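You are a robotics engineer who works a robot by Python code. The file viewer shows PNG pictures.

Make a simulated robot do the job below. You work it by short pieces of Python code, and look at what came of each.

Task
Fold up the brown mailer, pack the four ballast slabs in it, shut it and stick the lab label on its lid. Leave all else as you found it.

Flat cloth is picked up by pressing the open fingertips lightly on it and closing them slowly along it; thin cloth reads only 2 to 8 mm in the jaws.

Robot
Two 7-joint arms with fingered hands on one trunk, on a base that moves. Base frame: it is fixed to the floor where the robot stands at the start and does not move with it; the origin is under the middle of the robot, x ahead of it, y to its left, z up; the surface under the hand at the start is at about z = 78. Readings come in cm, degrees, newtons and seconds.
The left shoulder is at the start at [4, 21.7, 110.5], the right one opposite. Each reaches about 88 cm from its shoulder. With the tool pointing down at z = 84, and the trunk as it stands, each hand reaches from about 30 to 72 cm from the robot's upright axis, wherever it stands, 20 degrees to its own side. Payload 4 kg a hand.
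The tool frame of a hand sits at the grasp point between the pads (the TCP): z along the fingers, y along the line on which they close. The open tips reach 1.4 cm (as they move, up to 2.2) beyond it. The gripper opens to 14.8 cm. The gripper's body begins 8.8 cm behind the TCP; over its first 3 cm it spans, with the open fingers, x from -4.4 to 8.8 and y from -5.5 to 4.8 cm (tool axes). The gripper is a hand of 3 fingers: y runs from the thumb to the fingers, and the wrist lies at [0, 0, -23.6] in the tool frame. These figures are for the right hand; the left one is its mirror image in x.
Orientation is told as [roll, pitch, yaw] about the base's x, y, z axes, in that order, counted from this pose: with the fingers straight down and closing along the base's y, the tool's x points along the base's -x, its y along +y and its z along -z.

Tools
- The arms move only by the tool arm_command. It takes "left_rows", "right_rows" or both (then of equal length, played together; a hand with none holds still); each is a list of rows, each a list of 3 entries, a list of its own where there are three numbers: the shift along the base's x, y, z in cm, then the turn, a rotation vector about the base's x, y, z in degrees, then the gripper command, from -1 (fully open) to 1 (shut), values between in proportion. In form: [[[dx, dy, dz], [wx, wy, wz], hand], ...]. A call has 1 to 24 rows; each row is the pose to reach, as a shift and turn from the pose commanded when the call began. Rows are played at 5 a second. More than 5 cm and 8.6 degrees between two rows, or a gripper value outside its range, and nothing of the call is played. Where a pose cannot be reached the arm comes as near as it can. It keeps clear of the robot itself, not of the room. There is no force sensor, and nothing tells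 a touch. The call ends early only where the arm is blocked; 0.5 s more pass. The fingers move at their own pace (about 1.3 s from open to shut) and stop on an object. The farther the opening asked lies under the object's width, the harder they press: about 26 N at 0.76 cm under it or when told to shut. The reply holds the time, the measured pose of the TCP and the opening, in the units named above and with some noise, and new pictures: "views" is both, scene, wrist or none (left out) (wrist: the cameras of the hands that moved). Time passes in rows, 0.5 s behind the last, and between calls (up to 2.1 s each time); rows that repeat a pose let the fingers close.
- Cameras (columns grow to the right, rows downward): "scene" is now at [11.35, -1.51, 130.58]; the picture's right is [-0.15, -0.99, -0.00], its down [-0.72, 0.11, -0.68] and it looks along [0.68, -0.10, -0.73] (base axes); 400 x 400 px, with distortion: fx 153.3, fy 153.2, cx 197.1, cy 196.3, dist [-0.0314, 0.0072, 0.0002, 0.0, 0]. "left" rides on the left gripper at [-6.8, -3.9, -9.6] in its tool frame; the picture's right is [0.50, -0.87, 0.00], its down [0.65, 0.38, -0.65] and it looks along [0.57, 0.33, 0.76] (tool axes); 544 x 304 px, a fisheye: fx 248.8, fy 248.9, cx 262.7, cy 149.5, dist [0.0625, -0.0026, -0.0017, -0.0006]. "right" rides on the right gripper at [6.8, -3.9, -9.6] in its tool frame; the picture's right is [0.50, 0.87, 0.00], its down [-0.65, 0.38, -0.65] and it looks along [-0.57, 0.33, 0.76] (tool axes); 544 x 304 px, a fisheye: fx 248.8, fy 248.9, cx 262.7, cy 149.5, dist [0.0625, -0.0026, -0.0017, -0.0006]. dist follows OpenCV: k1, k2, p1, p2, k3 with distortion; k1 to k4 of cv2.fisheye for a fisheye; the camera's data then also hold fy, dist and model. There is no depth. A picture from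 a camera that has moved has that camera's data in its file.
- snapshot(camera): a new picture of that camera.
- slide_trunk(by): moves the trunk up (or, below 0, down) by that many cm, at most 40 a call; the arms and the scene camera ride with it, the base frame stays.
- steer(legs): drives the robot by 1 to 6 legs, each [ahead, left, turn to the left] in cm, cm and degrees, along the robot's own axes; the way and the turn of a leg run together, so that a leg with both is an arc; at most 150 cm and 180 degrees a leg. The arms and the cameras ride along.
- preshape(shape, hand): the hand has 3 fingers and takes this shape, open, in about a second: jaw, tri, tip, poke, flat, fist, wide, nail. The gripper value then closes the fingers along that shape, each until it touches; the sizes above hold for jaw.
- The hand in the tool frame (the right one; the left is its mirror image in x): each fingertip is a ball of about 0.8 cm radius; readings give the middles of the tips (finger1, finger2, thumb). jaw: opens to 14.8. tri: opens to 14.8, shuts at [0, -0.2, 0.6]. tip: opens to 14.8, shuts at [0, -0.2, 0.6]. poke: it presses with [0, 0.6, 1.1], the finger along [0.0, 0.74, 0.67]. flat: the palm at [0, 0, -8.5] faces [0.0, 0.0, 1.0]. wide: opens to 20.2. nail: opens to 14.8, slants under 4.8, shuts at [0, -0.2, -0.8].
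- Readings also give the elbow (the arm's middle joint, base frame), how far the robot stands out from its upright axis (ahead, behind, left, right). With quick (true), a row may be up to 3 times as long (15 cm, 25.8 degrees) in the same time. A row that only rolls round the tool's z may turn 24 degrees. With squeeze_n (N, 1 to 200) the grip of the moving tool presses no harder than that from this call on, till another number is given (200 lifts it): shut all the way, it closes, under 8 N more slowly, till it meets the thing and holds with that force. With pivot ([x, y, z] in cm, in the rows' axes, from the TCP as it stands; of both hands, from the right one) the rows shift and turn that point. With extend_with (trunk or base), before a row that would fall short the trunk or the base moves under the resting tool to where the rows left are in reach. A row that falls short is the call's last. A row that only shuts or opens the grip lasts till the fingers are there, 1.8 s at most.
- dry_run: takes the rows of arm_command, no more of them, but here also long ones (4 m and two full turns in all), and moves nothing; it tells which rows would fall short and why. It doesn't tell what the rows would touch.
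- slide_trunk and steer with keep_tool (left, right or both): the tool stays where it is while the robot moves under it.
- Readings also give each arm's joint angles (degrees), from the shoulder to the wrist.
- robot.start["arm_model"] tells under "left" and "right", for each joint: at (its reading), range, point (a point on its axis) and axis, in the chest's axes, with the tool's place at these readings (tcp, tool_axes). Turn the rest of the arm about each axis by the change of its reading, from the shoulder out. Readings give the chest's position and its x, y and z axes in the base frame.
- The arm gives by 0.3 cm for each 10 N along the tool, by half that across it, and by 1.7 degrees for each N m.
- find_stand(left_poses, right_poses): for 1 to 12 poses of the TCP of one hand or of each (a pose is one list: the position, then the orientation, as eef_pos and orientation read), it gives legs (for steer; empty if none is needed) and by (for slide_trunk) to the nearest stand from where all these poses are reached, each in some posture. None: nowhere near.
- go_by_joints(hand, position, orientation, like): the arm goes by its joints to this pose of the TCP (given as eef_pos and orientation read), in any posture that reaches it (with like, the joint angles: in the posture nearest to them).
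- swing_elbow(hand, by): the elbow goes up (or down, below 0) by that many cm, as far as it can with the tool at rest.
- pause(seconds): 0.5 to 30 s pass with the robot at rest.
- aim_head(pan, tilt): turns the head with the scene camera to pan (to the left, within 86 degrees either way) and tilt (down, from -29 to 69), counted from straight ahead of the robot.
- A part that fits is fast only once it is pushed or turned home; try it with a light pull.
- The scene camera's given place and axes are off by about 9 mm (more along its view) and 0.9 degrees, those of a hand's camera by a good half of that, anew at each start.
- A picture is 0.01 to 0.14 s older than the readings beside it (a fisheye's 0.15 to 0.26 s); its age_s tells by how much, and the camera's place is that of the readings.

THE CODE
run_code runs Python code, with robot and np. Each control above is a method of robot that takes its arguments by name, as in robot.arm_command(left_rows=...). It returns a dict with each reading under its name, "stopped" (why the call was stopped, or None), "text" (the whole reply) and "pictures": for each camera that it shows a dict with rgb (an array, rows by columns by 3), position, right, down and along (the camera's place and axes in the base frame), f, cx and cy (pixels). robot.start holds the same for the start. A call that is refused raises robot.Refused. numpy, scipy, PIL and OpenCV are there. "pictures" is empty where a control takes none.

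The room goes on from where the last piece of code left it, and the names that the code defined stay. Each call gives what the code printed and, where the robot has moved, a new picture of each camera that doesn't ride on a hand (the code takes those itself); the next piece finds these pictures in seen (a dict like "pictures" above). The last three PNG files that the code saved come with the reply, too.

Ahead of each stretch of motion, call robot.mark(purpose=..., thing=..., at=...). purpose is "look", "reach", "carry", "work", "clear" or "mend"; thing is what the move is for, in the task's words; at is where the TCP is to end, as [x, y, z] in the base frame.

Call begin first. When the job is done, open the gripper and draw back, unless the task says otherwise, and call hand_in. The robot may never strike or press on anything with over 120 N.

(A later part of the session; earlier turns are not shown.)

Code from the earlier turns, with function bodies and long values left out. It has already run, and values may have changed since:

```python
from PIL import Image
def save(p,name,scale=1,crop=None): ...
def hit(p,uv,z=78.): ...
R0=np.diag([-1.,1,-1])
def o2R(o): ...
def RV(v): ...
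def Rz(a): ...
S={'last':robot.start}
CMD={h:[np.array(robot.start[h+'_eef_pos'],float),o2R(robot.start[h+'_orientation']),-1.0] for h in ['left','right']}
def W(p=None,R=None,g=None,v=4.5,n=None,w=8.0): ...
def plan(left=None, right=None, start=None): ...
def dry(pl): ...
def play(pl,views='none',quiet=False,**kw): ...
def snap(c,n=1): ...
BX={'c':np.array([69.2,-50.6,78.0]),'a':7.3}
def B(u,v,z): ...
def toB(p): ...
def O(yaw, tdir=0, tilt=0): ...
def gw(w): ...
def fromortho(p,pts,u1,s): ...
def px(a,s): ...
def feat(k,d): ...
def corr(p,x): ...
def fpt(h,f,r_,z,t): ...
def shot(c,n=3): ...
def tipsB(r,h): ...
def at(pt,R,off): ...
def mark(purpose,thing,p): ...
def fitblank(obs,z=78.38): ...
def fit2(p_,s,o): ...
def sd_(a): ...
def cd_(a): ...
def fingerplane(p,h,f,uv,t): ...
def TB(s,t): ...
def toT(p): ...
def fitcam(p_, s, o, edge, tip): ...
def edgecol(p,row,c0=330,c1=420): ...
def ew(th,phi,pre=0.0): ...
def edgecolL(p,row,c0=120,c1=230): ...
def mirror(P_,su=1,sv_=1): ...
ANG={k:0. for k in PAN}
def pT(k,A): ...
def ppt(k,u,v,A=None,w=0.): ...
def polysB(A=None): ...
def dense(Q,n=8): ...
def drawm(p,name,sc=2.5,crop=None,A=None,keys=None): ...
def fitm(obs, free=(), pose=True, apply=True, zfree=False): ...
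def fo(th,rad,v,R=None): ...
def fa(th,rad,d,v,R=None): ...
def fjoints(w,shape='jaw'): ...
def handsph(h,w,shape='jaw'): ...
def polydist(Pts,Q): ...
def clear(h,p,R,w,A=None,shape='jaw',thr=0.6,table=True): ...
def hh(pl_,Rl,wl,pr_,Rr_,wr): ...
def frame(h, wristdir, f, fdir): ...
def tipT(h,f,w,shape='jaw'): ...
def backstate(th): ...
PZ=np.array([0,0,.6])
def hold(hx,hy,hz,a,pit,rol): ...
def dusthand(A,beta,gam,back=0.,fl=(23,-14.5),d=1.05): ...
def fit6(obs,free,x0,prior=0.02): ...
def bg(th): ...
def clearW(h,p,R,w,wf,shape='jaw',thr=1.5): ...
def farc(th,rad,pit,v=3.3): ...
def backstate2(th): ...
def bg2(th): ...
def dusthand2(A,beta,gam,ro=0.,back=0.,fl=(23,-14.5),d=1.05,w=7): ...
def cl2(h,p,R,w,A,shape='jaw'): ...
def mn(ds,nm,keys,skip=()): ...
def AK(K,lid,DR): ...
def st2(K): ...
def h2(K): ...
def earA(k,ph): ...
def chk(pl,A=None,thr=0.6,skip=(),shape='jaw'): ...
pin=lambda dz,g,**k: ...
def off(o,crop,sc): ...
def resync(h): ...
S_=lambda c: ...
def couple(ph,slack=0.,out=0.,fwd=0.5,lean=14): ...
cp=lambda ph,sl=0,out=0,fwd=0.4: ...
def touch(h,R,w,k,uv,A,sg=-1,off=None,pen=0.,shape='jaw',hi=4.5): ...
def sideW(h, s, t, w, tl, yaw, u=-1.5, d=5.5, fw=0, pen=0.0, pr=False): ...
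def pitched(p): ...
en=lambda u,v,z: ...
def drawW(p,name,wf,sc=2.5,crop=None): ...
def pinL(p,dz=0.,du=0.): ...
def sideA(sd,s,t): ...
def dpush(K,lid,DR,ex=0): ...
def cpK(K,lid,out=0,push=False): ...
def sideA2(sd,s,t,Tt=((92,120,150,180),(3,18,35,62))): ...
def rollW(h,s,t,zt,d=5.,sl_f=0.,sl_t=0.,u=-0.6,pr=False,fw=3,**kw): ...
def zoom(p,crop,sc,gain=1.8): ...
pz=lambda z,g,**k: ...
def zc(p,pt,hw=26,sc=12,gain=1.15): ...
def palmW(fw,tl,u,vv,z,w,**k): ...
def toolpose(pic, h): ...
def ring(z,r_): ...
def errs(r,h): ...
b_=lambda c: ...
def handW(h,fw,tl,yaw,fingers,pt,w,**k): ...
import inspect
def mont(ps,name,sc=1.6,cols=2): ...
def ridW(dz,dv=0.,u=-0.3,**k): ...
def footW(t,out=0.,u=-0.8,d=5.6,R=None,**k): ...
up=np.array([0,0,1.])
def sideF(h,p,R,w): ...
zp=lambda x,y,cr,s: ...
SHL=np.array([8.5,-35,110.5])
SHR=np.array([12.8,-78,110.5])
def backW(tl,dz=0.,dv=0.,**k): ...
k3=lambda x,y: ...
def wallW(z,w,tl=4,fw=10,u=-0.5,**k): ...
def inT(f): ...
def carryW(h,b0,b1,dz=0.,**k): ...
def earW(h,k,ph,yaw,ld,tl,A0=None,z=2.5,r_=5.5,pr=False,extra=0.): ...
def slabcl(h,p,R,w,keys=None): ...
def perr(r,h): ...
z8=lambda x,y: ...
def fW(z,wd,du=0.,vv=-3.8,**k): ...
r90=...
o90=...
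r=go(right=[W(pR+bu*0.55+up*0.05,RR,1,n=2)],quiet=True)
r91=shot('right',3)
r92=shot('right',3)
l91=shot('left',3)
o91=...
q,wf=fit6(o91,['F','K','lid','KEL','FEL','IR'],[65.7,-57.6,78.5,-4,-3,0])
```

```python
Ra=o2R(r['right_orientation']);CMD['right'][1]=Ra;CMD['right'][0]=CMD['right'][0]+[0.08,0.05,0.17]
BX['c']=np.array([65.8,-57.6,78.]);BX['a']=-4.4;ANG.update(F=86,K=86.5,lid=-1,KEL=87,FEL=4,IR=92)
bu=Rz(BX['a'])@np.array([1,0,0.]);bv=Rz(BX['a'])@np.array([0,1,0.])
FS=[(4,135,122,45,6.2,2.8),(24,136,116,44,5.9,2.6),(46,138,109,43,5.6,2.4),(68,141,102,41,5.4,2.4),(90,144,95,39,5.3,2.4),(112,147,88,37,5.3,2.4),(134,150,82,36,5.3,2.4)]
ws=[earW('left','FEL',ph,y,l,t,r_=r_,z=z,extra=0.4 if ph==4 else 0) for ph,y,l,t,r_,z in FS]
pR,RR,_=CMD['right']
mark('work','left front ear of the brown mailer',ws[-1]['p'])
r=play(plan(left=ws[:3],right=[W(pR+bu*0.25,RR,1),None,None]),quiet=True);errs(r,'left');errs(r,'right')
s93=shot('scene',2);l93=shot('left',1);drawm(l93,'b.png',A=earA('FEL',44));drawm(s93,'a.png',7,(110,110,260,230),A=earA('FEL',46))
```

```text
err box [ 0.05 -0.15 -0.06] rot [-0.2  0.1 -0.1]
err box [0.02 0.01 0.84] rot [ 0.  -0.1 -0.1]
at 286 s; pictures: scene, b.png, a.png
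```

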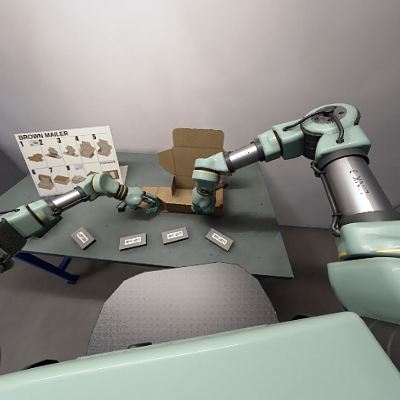

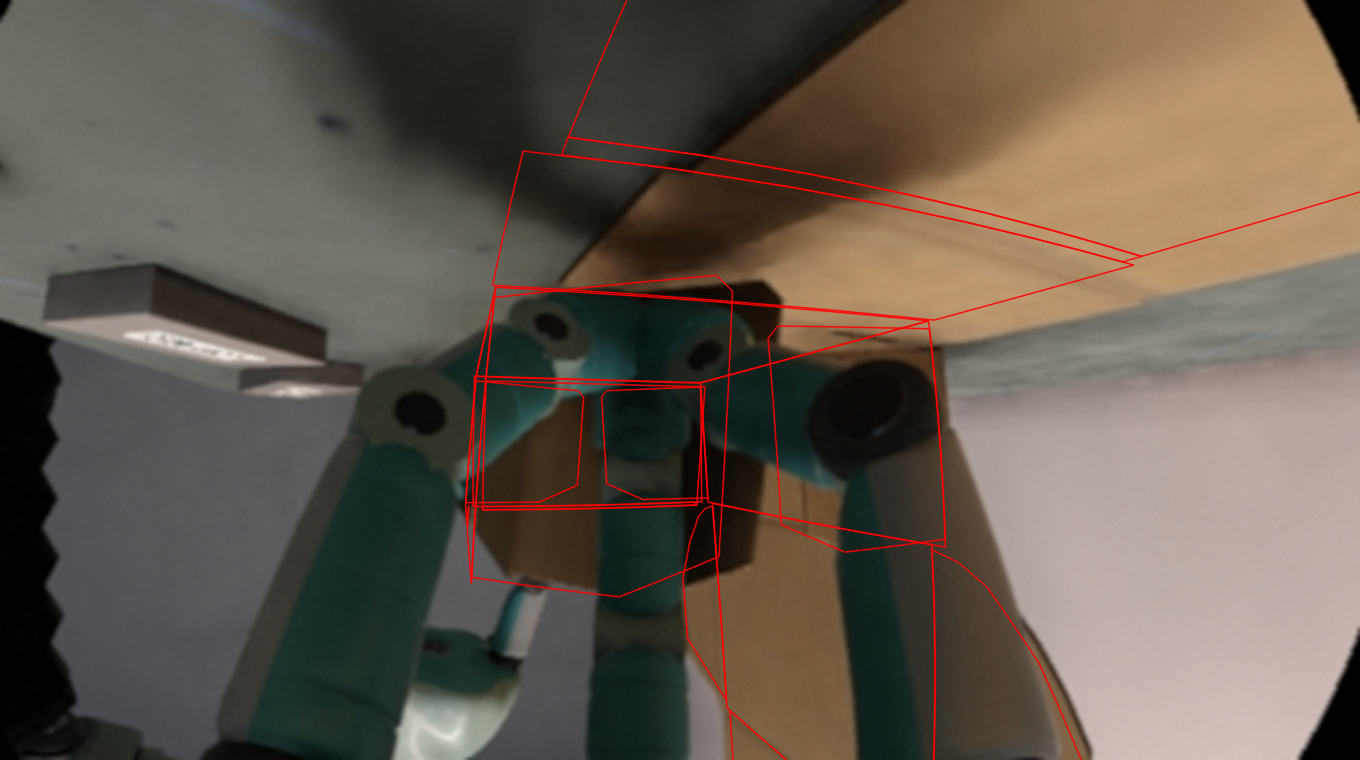

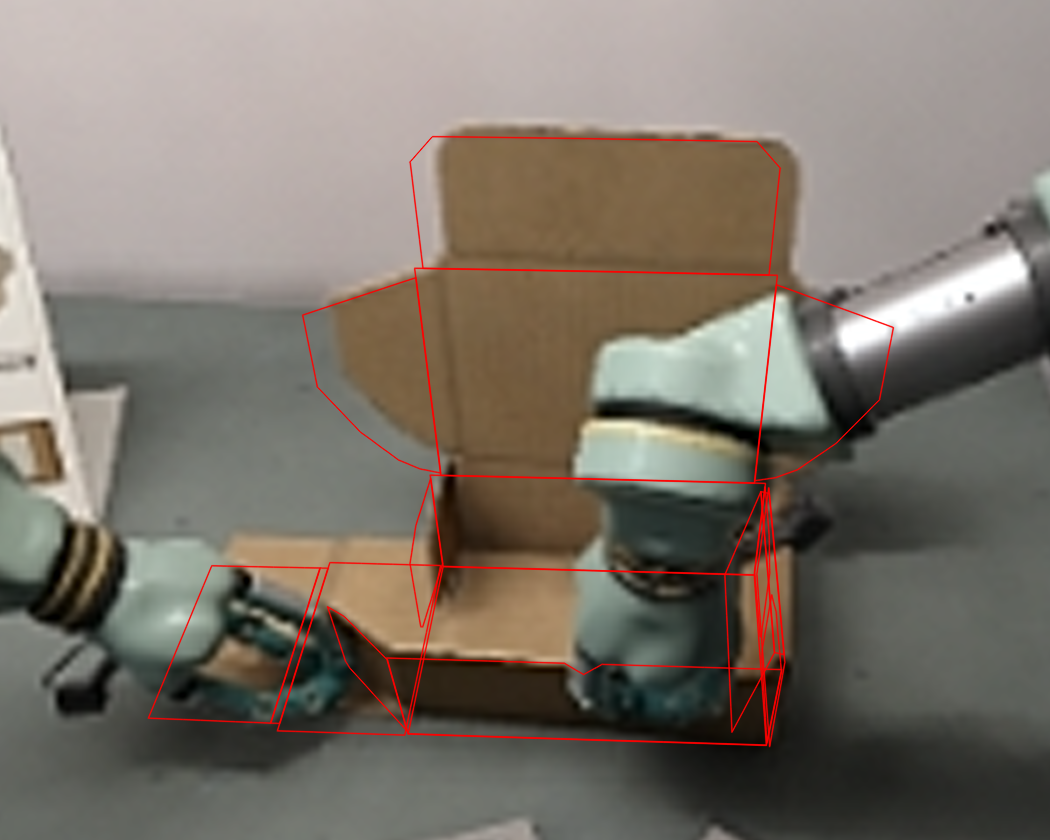

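```python
r93=shot('right',3);save(r93,'a.png',2.5);save(s93,'b.png',8,(110,110,260,230));Image.fromarray(zoom(shot('left',3),(0,0,544,304),3,1.4)).save('c.png')
```

```text
at 286 s; pictures: a.png, b.png, c.png
```

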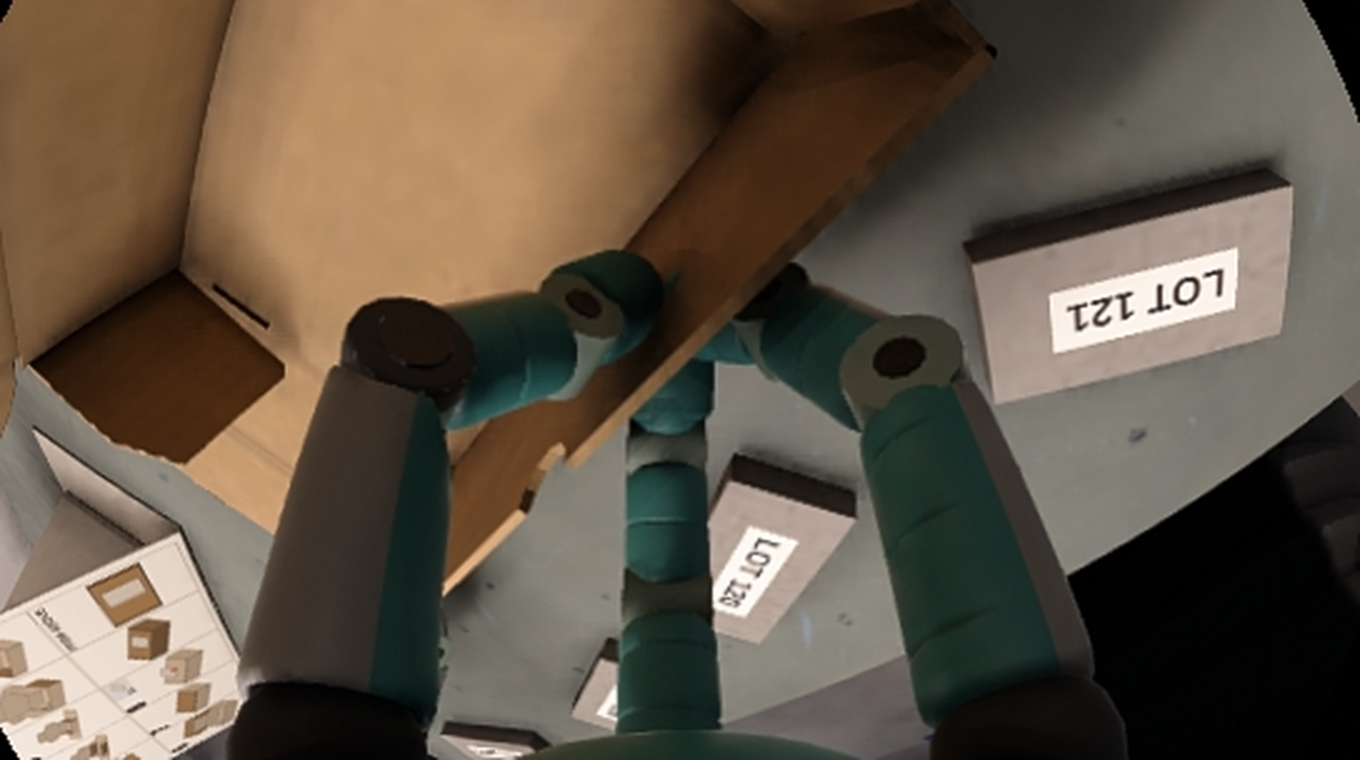

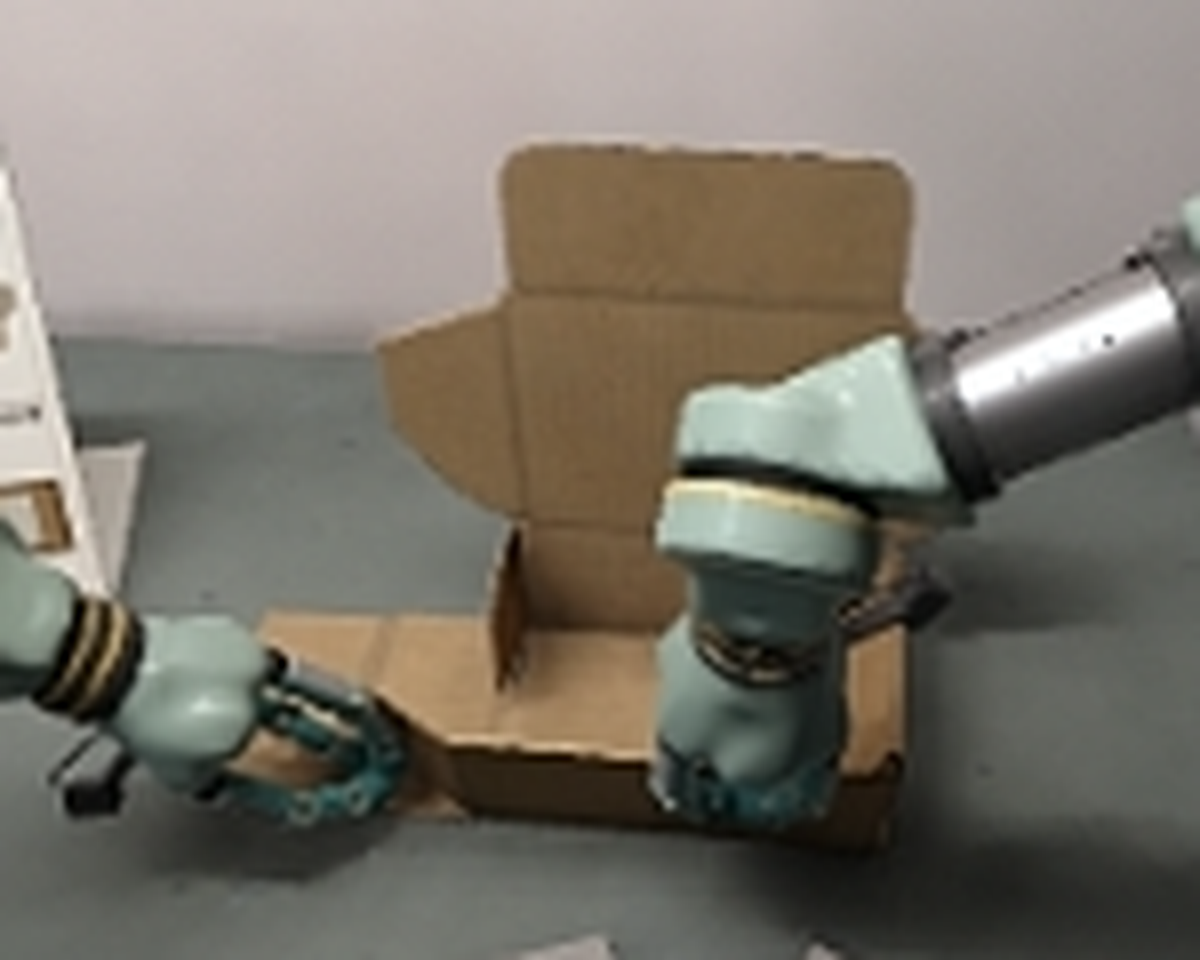

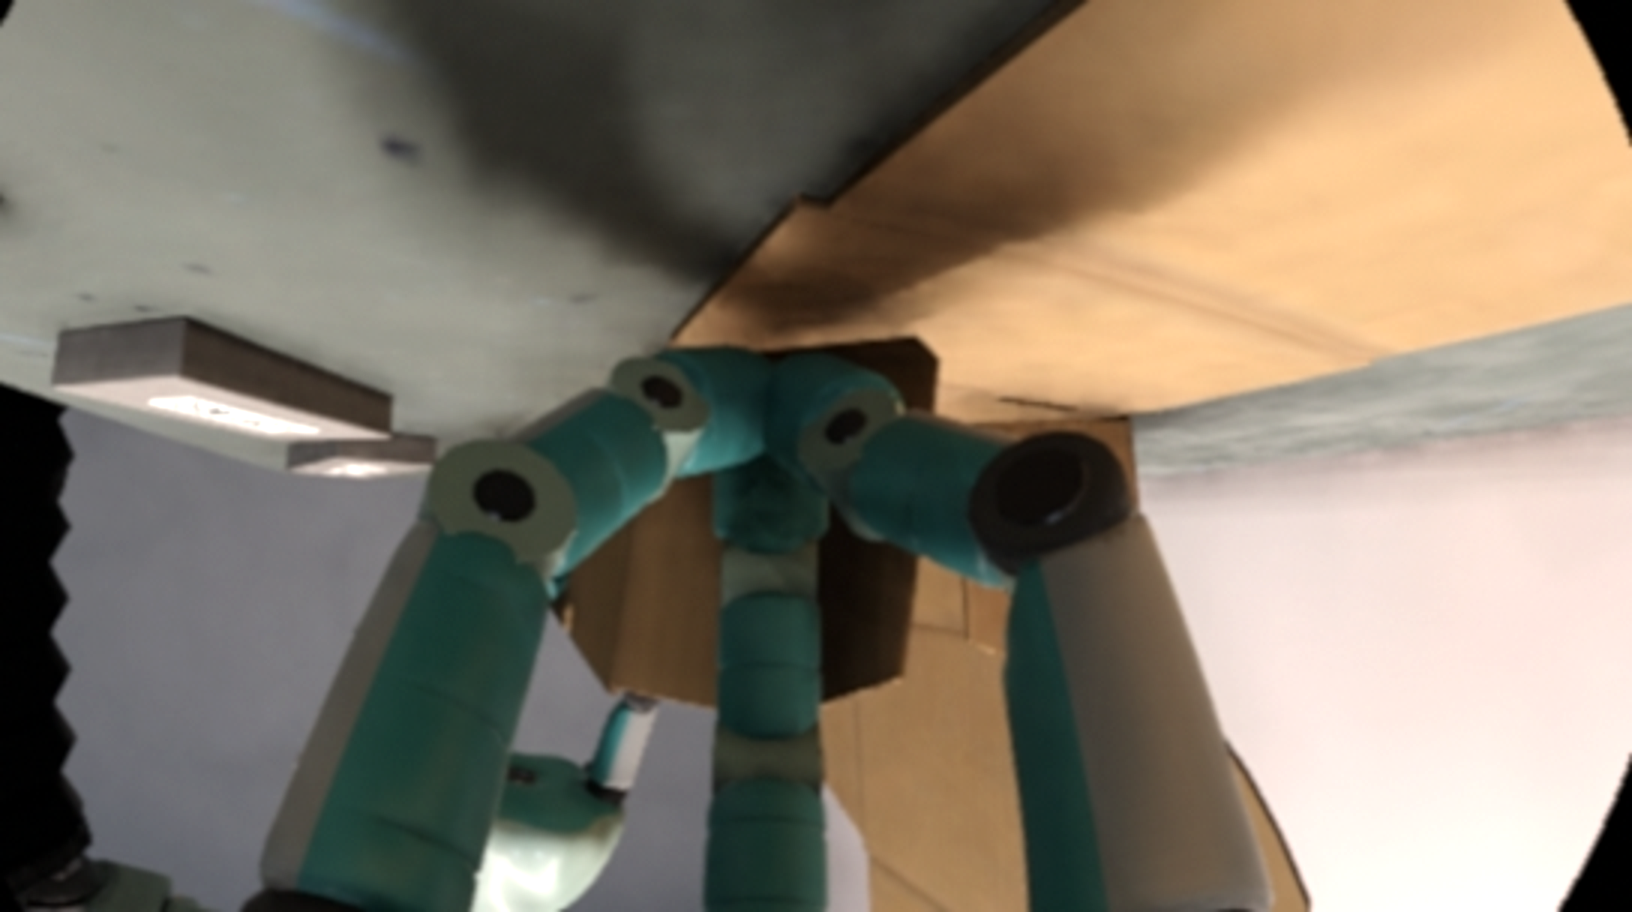

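```python
l93=shot('left',3)
o93=[(r93,2.5,[('base',7.7,11.55,(180,268)),('base',5.64,11.18,(213,287)),('base',2.45,11.18,(270,327)),('K',16.1,11.55,(24,366)),('KEL',14.2,18.7,(185,464)),('KEL',8.4,18.7,(284,371)),('F',-15.97,-1.1,(570,463)),('F',-15.97,1.1,(522,512)),('F',-15.97,-11.55,(988,53)),('IR',-7.13,-28.9,(783,37))]),
(l93,2.5,[('SL',-7.8,20.1,k3(805,196)),('SL',7.8,20.1,k3(1370,366)),('FEL',-8.0,18.3,k3(916,337)),('FEL',-14.2,18.7,k3(902,677)),('F',-15.97,11.55,k3(613,692)),('base',7.7,11.55,k3(1130,416))]),
(s93,8,[('DL',28,18.2,z8(378,350)),('K',16.1,11.55,z8(520,520)),('IL',7.13,28.9,z8(268,612)),('F',-7.7,11.55,z8(472,818)),('F',-7.7,-11.55,z8(885,850))])]
ANG['FEL']=35;q,wf=fit6(o93,['F','K','lid','KEL','FEL','IR'],[67,-57.6,78.1,-7,0,0]);print(np.round(tipsB(r,'right'),2))
```

```text
[ 66.58 -58.19  78.3   -8.47  -2.64  -0.05] {'F': 84.3, 'K': 84.9, 'lid': 6.0, 'KEL': 89.4, 'FEL': 32.8, 'IR': 91.2} [-0.8 -2.1  0.  -1.8 -0.2 -1.5 -1.5  1.6  0.2 -0.6 -0.4  0.4 -0.5 -0.1  0.2 -1.7 -0.5  0.8  0.   0.  -3.4  0.6 -0.4 -0.   0.9 -0.7 -0.2  0.2 -0.9
  0.7 -0.6 -0.8 -1.7 -0.5 -1.  -0.1 -0.  -0.3 -0.1 -0.3 -1.3  0.2 -0.  -0.   0.1  0.  -0.  -0. ]
[[-8.75 -4.26  6.06]
 [-8.66 -3.33  6.03]
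 [-7.32 -3.87  6.28]]
at 286 s; pictures: none, as the robot has not moved
```

```python
BX['c']=np.array([66.6,-58.2,78.]);BX['a']=-8.5;ANG.update(F=88,K=86,lid=0,KEL=89,FEL=33)
bu=Rz(BX['a'])@np.array([1,0,0.]);bv=Rz(BX['a'])@np.array([0,1,0.])
T_=tipsB(r,'right');print(np.round(T_,2));mid=(T_[2]+(T_[0]+T_[1])/2)/2;pR,RR,_=CMD['right']
offm=o2R(r['right_orientation']).T@(B(*mid)-np.array(r['right_eef_pos']));print(mid,offm)
RF=O(92,-150,3)
wR=W(at((-7.85,mid[1],mid[2]-1.05),RF,offm),RF,1,n=3)
FS=[(46,138,109,43,5.6,2.4),(68,141,102,41,5.4,2.4),(90,144,95,39,5.3,2.4),(112,147,88,37,5.3,2.4),(134,150,82,36,5.3,2.4)]
ws=[earW('left','FEL',ph,y,l,t,r_=r_,z=z) for ph,y,l,t,r_,z in FS]
print([hh(w_['p'],w_['R'],0,wR['p'],RF,0)[0] for w_ in ws])
if 'every row' in dry(plan(left=[None]+ws,right=[wR]))['text']:
    mark('work','left front ear of the brown mailer',ws[-1]['p'])
    r=play(plan(left=[None]+ws[:3],right=[wR]),quiet=True);errs(r,'left');errs(r,'right')
    s94=shot('scene',2);r94=shot('right',2);drawm(r94,'b.png',A=earA('FEL',90));drawm(s94,'a.png',7,(110,110,260,230),A=earA('FEL',90))
```

```text
[[-9.3  -4.4   6.06]
 [-9.28 -3.47  6.03]
 [-7.91 -3.9   6.28]]
[-8.6  -3.92  6.16] [-0.04 -0.35  0.47]
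[16.2, 15.7, 14.6, 12.8, 11.3]
11 rows; every row is in reach
left fingertips at the last pose, as now bent (base frame): [[64.7, -48.8, 80.8], [65.5, -49.3, 81.1], [65.7, -48.4, 80.6]]
right fingertips at the last pose, as now bent (base frame): [[57.5, -61.3, 83.2], [57.7, -60.4, 83.1], [58.9, -61.1, 83.2]]
err box [ 0.01 -0.27 -0.02] rot [-0.6  0.1 -0.1]
err box [0.1  0.04 0.95] rot [ 0.2 -0.2  0.2]
at 288 s; pictures: scene, b.png, a.png
```

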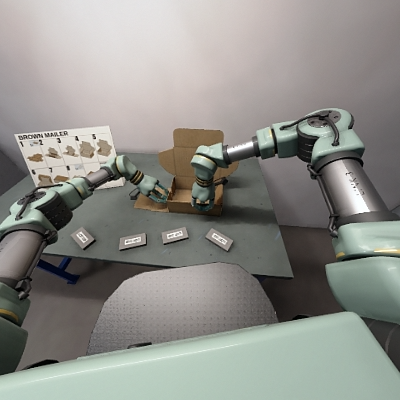

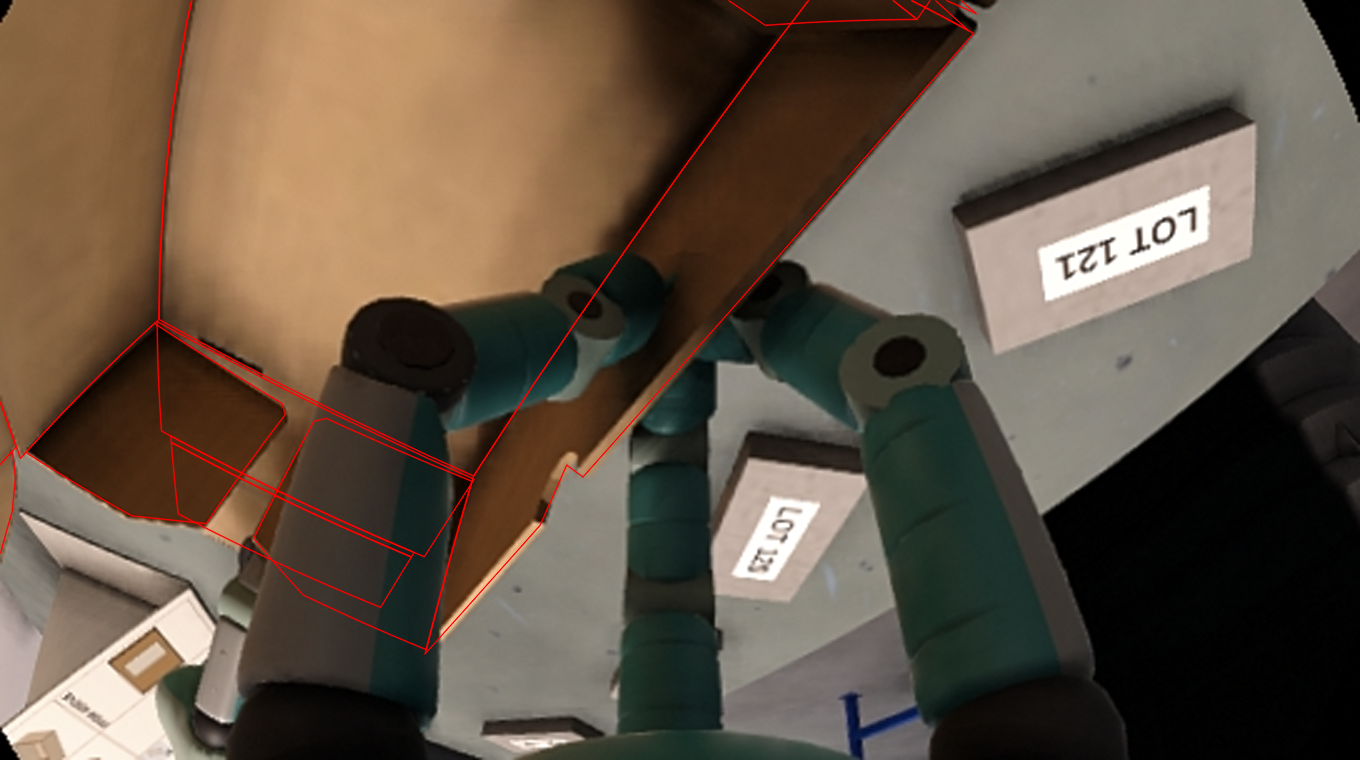

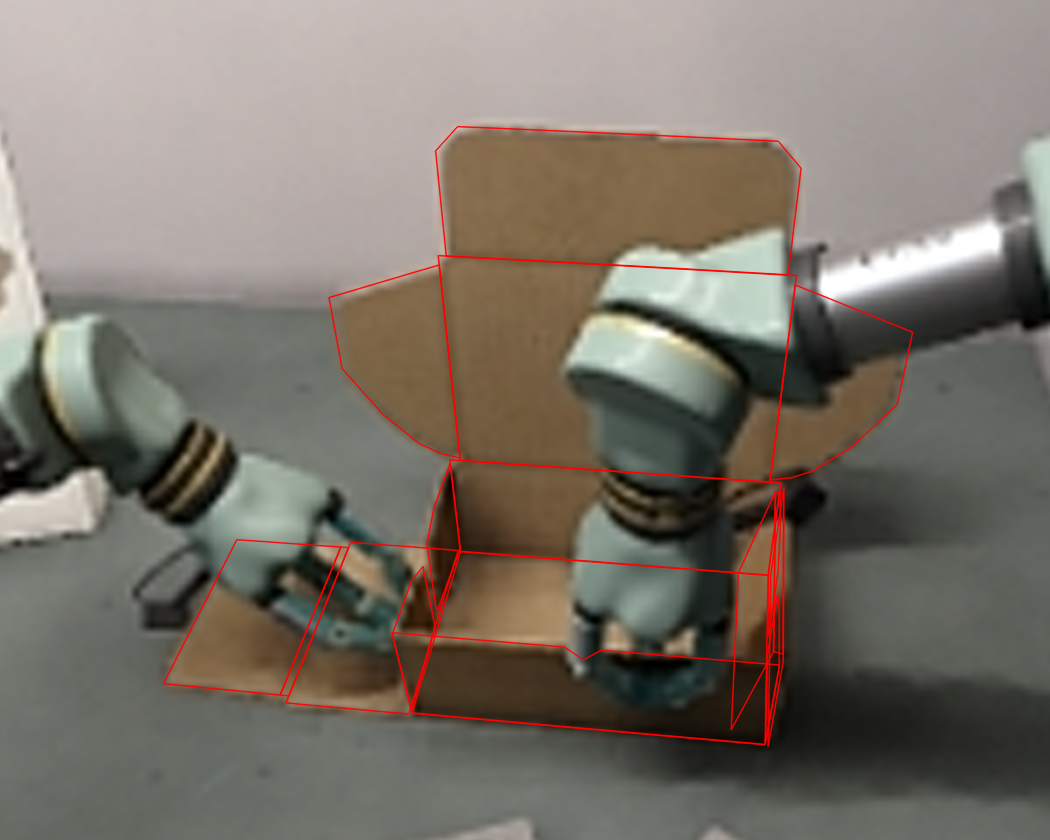

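```python
r=play(plan(left=ws[3:]),quiet=True);errs(r,'left');errs(r,'right')
l95=shot('left',2);r95=shot('right',2);drawm(r95,'b.png',A=earA('FEL',134));drawm(l95,'a.png',A=earA('FEL',134))
```

```text
err box [-0.01 -0.04 -0.16] rot [-0.4  0.2 -0.2]
err box [0.07 0.05 0.95] rot [ 0.2 -0.2  0.2]
at 289 s; pictures: scene, b.png, a.png
```

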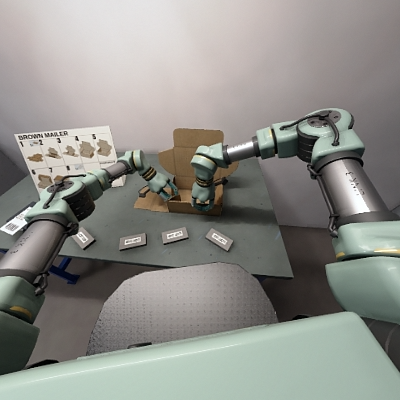

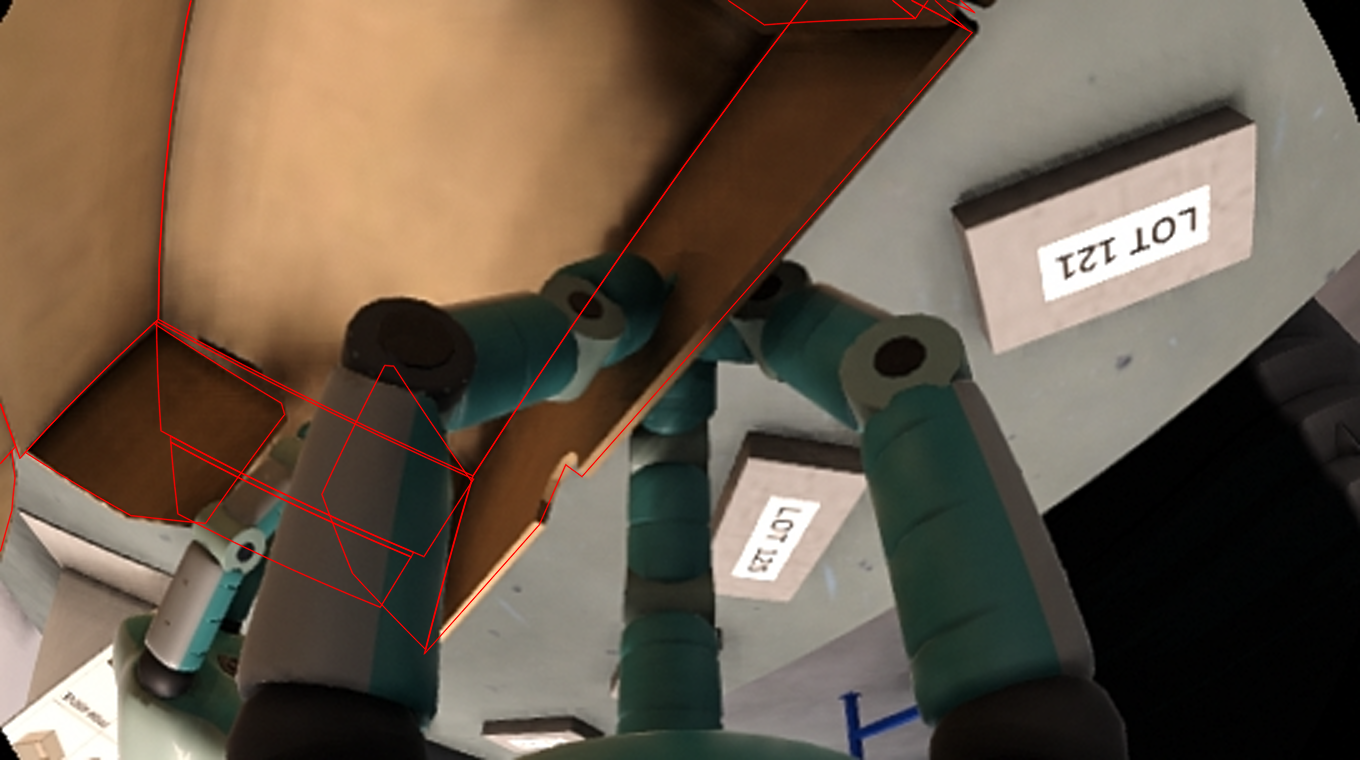

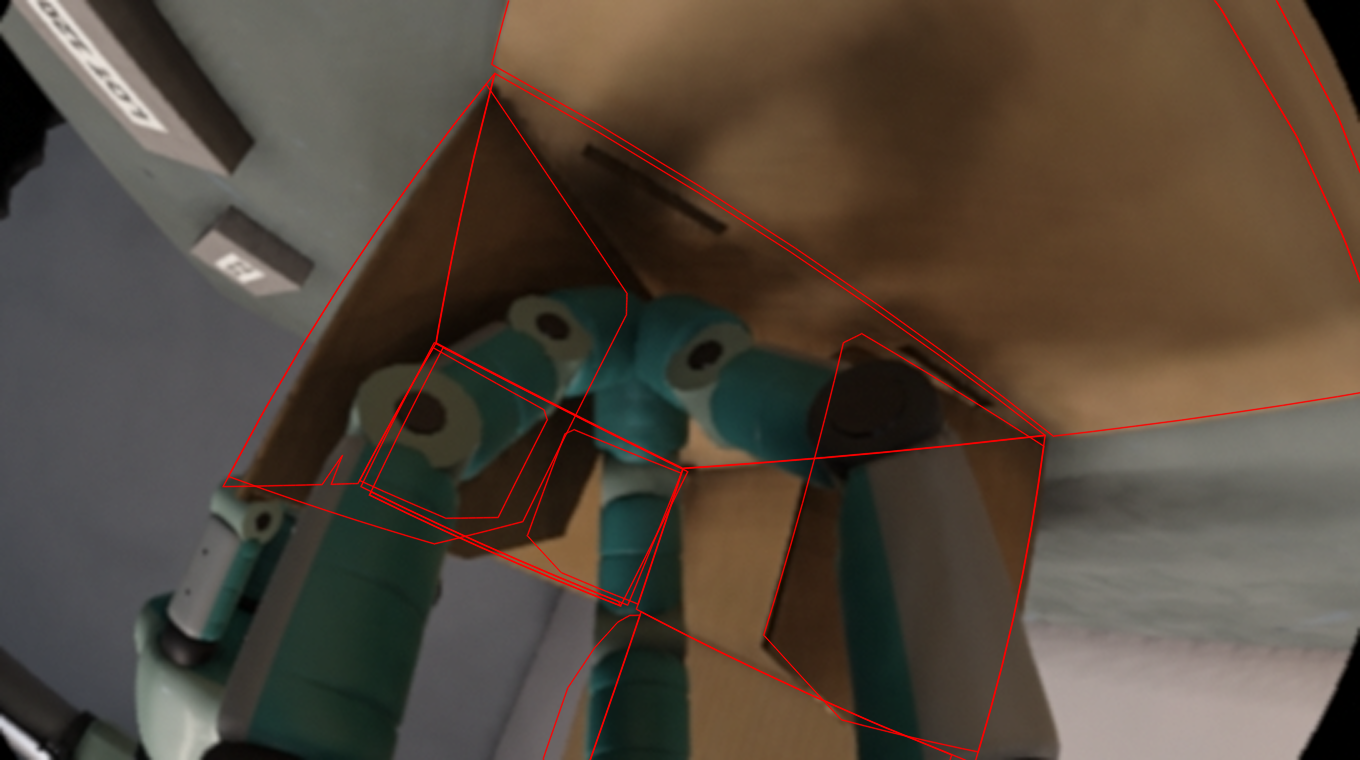

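```python
ANG.update(FEL=88,KEL=89,F=89);S['t1']=None
def sideW(h,s,t,w,tl,yaw,u=-1.5,d=5.5,fw=0,pen=0.,pr=False,oth=None):
    sd='R' if h=='right' else 'L';m=1 if h=='right' else -1
    A=sideA(sd,s,t);R=Rz(BX['a'])@RV([0,-fw,0])@RV([m*tl,0,0])@Rz(yaw if m>0 else 180-yaw)@R0
    k=np.clip(w/3,0,1);of=tipT(h,'th',w)*k+PZ*(1-k)
    p,nm,dd=touch(h,R,w,'I'+sd,(u,-m*(20.7+d)),A,off=of,pen=pen,hi=2.8)
    if pr:
        o=oth or CMD['left' if m>0 else 'right'];ds,nn=cl2(h,p,R,w,A)
        print(s,t,np.round(toB(p+R@of),1),nm,dd,mn(ds,nn,['D'+sd,'lid','K','tuck']),mn(ds,nn,['F']),mn(ds,nn,['table']),mn(ds,nn,['S'+sd,'T'+sd,'FE'+sd,'KE'+sd]),mn(ds,nn,['I'+sd],('th',)) if w>0 else '',hh(*(o[0],o[1],0.3,p,R,w) if m>0 else (p,R,w,o[0],o[1],0.3))[0],round(np.linalg.norm(p-23.6*R[:,2]-(SHR if m>0 else SHL)),1))
    return W(p,R,gw(w),v=2.5)
RF2=O(92,-105,22);holdP=(-7.8,mid[1],mid[2]-1.05)
wR2=W(at(holdP,RF2,offm),RF2,1)
SQ=[(4,2,8,56,0,-3.8,5.8,19),(15,10,8,56,0,-3.3,5.6,17),(30,16,8,56,0,-2.8,5.3,15),(45,19,8,56,0,-2.3,5.0,13),(60,22,8,56,0,-1.8,4.7,12),(75,24,8,56,0,-1.5,4.4,11),(90,27,7,56,0,-1.5,4.2,10),(90,48,3,50,0,-1.5,4.0,9),(90,70,0,38,0,-1.5,4.2,8),(90,92,0,24,0,-1.5,4.8,7),(90,114,0,9,0,-1.5,5.5,6),(90,136,0,-6,0,-1.5,6.2,5),(90,150,0,-15,0,-1.5,6.2,5),(90,163,0,-23,0,-1.5,6.2,5)]
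ws=[sideW('left',*x,pr=True,oth=(wR2['p']+up*.95,RF2)) for x in SQ]
st0=sideW('left',0,0,8,56,0,-4,5.8,20);R_=st0['R'];thT=tipT('left','th',8)
stb=W(at((-4.2,31.5,1.15),R_,thT),R_,gw(8),v=3)
ap=[W(B(-2.5,14.5,4.2),O(152,86,38),1,v=3),W(B(-3,22,6.5),O(165,98,48),gw(2),v=3.5),W(stb['p']+up*2.0-bv*1.0,R_,gw(8),v=3),W(stb['p'],R_,gw(8),v=1.2)]
pa_=plan(left=ap);chk(pa_,thr=0.8);d=dry(plan(left=ap+ws,right=[None]*5+[wR2]))
print(np.round(stb['p']-23.6*R_[:,2],1),np.round(stb['p']+R_@[-7.2,-4.1,-10.8],1))
```

```text
4 2 [-3.8 26.5  0.6] thL1 0.95 (12.1, 'DL:f2L1') (10.2, 'F:f1tip') (-0.2, 'table:thtip') (4.1, 'TL:f1tip') (3.6, 'IL:f1tip') 23.5 61.2
15 10 [-3.3 25.8  4.2] thtip 0.93 (10.1, 'DL:f2L1') (9.4, 'F:f1tip') (3.4, 'table:thtip') (4.8, 'TL:thtip') (4.3, 'IL:f1tip') 22.5 61.0
30 16 [-2.8 23.8  8. ] thtip 0.93 (8.2, 'DL:f2L1') (8.3, 'F:f1tip') (7.2, 'table:thtip') (4.5, 'TL:thtip') (4.5, 'IL:f1tip') 20.5 60.4
45 19 [-2.3 21.  10.8] thtip 0.93 (7.2, 'DL:f2L2') (8.0, 'F:f1tip') (10.0, 'table:thtip') (4.2, 'TL:thtip') (3.7, 'IL:f1L1') 18.3 59.9
60 22 [-1.8 17.7 12.6] thtip 0.93 (6.6, 'DL:f2L2') (8.4, 'F:f1tip') (11.8, 'table:thtip') (3.9, 'TL:thtip') (2.7, 'IL:f1L1') 15.9 59.3
75 24 [-1.5 14.2 13.5] thtip 0.93 (6.1, 'DL:f2L2') (7.5, 'F:thtip') (12.7, 'table:thtip') (3.6, 'TL:thtip') (1.9, 'IL:f1L1') 13.2 58.7
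90 27 [-1.5 10.5 13.4] thtip 0.93 (5.9, 'DL:f2L2') (7.1, 'F:thL1') (12.6, 'table:thtip') (3.3, 'TL:thL1') (0.9, 'IL:f1tip') 10.5 58.1
90 48 [-1.5  9.2 12.6] thtip 0.93 (6.3, 'lid:f2L2') (6.5, 'F:f1tip') (11.7, 'table:thL1') (2.4, 'TL:thL1') (0.2, 'IL:f1tip') 10.4 58.0
90 70 [-1.5  7.9 11.7] thtip 1.17 (6.5, 'lid:f2L2') (5.3, 'F:f1L1') (10.4, 'table:thtip') (1.4, 'TL:thL1')  10.7 57.4
90 92 [-1.5  6.5 10.2] thtip 1.27 (6.3, 'lid:f2L2') (4.2, 'F:f1L1') (9.0, 'table:thtip') (1.4, 'TL:thL2')  8.8 56.7
90 114 [-1.5  5.7  8. ] thtip 1.36 (6.1, 'lid:f2L2') (3.0, 'F:f1L2') (7.1, 'table:thtip') (1.4, 'TL:thL2')  6.7 57.1
90 136 [-1.5  5.9  5.4] thtip 1.44 (5.7, 'lid:f2L2') (1.6, 'F:f1L2') (4.5, 'table:f1tip') (1.2, 'TL:thL2')  5.6 58.4
90 150 [-1.5  6.7  4.2] thL1 1.59 (5.6, 'K:f2L2') (1.5, 'F:f1L3') (3.3, 'table:f1tip') (0.8, 'TL:thL2')  3.9 59.2
90 163 [-1.5  7.6  3.3] thL1 1.84 (5.4, 'K:f2L2') (1.5, 'F:f1L3') (2.3, 'table:f1tip') (0.5, 'TL:thL2')  2.0 60.1
0  left [-2.6 12.   3.8] {'FEL:f1tip': -0.9, 'FEL:f1L1': -0.4, 'FEL:thtip': -0.4, 'FEL:f2tip': -0.3, 'FEL:f2L2': -0.2, 'FEL:f2L1': -0.1, 'FEL:f1L2': 0.6}
1  left [-2.5 14.5  4.2] {'FEL:f2L1': 0.7}
9  left [-5.7 29.3  5.2] {'table:thtip': 0.4, 'table:thL1': 0.5}
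39 rows; every row is in reach
left fingertips at the last pose, as now bent (base frame): [[65.7, -50.8, 81.1], [66.7, -50.9, 81.2], [66.3, -50.1, 81.6]]
right fingertips at the last pose, as now bent (base frame): [[57.6, -61.3, 83.0], [57.7, -60.4, 83.2], [58.9, -61.1, 83.3]]
[63.7 -8.4 95.6] [ 59.4 -16.1  83.2]
at 289 s; pictures: scene
```

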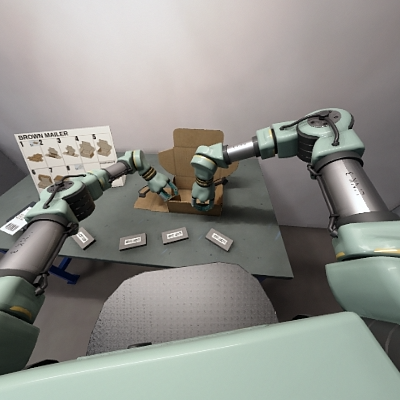

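```python
pR,RR,_=CMD['right'];pU=pR+up*0.92;pv=B(0,-11.87,0)
def rolled(a,dz=0.):
    Q=RV(bu*a);return W(pv+Q@(pU-pv)+up*dz,Q@RR,1,n=2)
pl=plan(left=ap+[None],right=[None,rolled(0),rolled(3.5),rolled(5.5),None])
if 'every row' in dry(pl)['text']:
    mark('reach','end of the left side panel',stb['p']);r=play(pl,quiet=True);errs(r,'left');errs(r,'right')
    l96=shot('left',2);r96=shot('right',2);s96=shot('scene',2);drawm(l96,'a.png');drawm(s96,'b.png',7,(110,110,260,230))
```

```text
11 rows; every row is in reach
left fingertips at the last pose, as now bent (base frame): [[64.8, -29.2, 82.9], [65.7, -29.2, 83.3], [65.6, -28.6, 82.4]]
right fingertips at the last pose, as now bent (base frame): [[57.4, -61.9, 84.8], [57.5, -61.0, 84.8], [58.7, -61.7, 84.9]]
err box [-0.09 -0.08  0.1 ] rot [-0.6 -0.   0.1]
err box [0.06 0.02 0.1 ] rot [-0.2 -0.2  0.1]
at 293 s; pictures: scene, a.png, b.png
```

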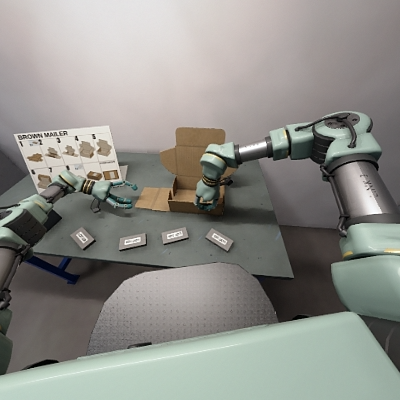

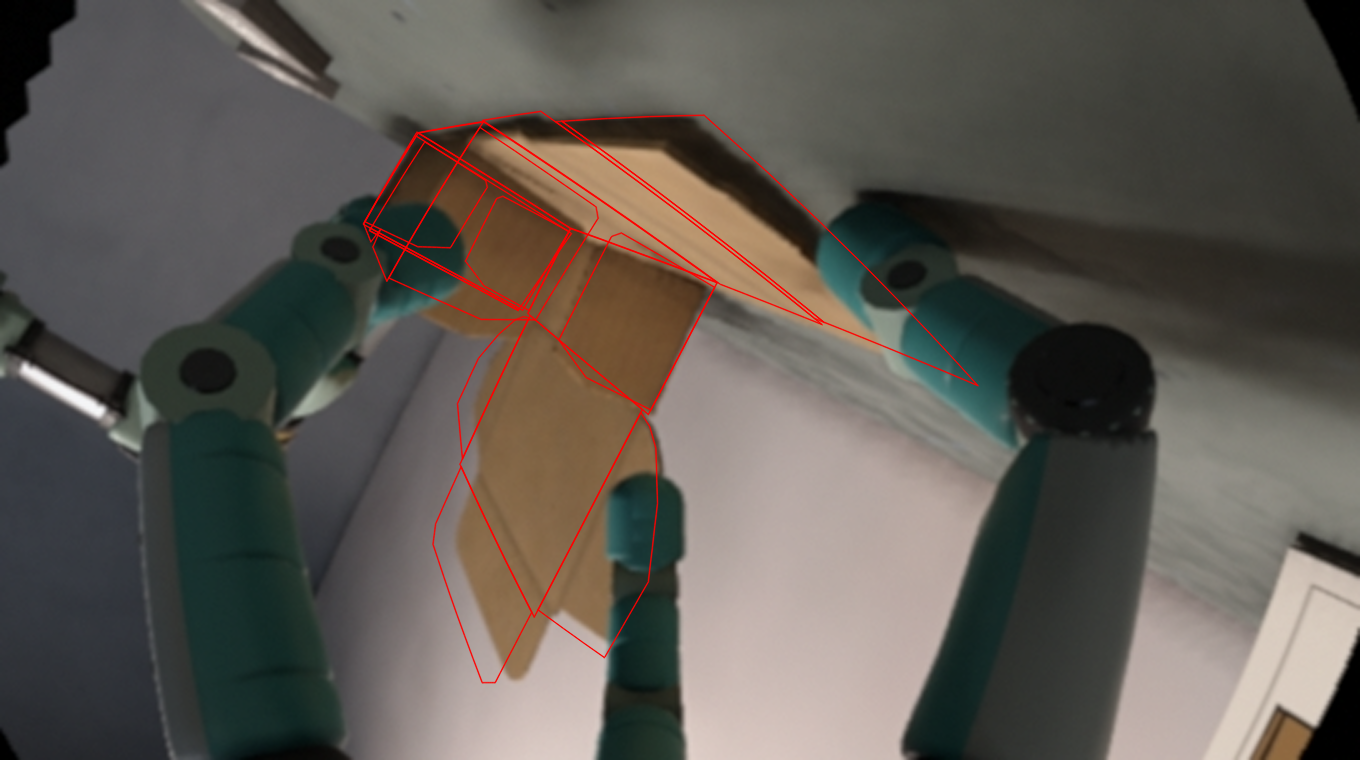

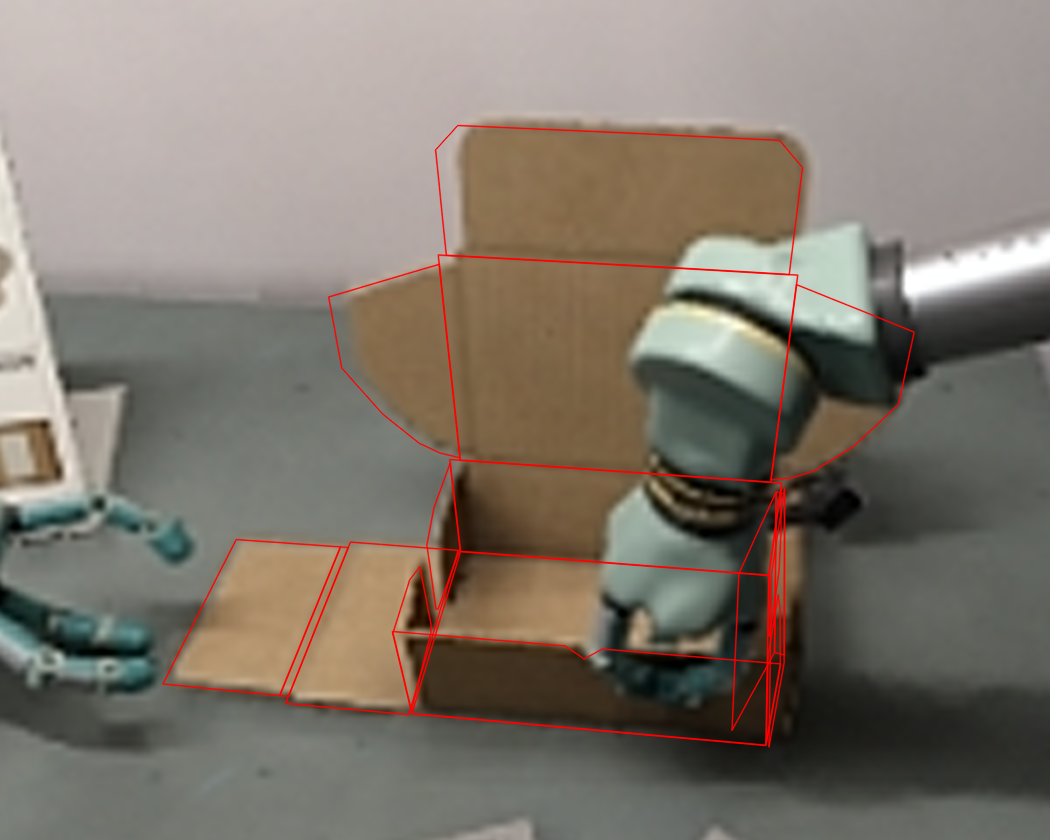

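```python
BX['c']=BX['c']-bv*0.6
pv=B(7.8,0,0);pU2=pU-bv*0.6;RR2=RV(bu*5.5)@RR
def pitchW(a,dz=0.,**k):
    Q=RV(bv*a);return W(pv+Q@(pU2-pv)+up*dz,Q@RR2,1,**k)
pl=plan(right=[pitchW(6.5,n=1),pitchW(10.3,n=2),pitchW(10.3,n=1)])
if 'every row' in dry(pl)['text']:
    mark('work','brown mailer, tilted to raise its left panel',pl['right'][-1][0]);r=play(pl,quiet=True);errs(r,'right')
    l97=shot('left',2);s97=shot('scene',2)
    wfp=lambda k,u,v,w=0:pv+RV(bv*10.3)@(B(*ppt(k,u,v,None,w))-pv)
    drawW(l97,'a.png',wfp);drawW(s97,'b.png',wfp,7,(110,110,260,230))
```

```text
4 rows; every row is in reach
right fingertips at the last pose, as now bent (base frame): [[58.7, -62.2, 86.9], [59.0, -61.2, 86.9], [60.1, -61.8, 86.8]]
err box [-0.01  0.1   0.14] rot [-0.1 -0.1  0. ]
at 294 s; pictures: scene, a.png, b.png
```

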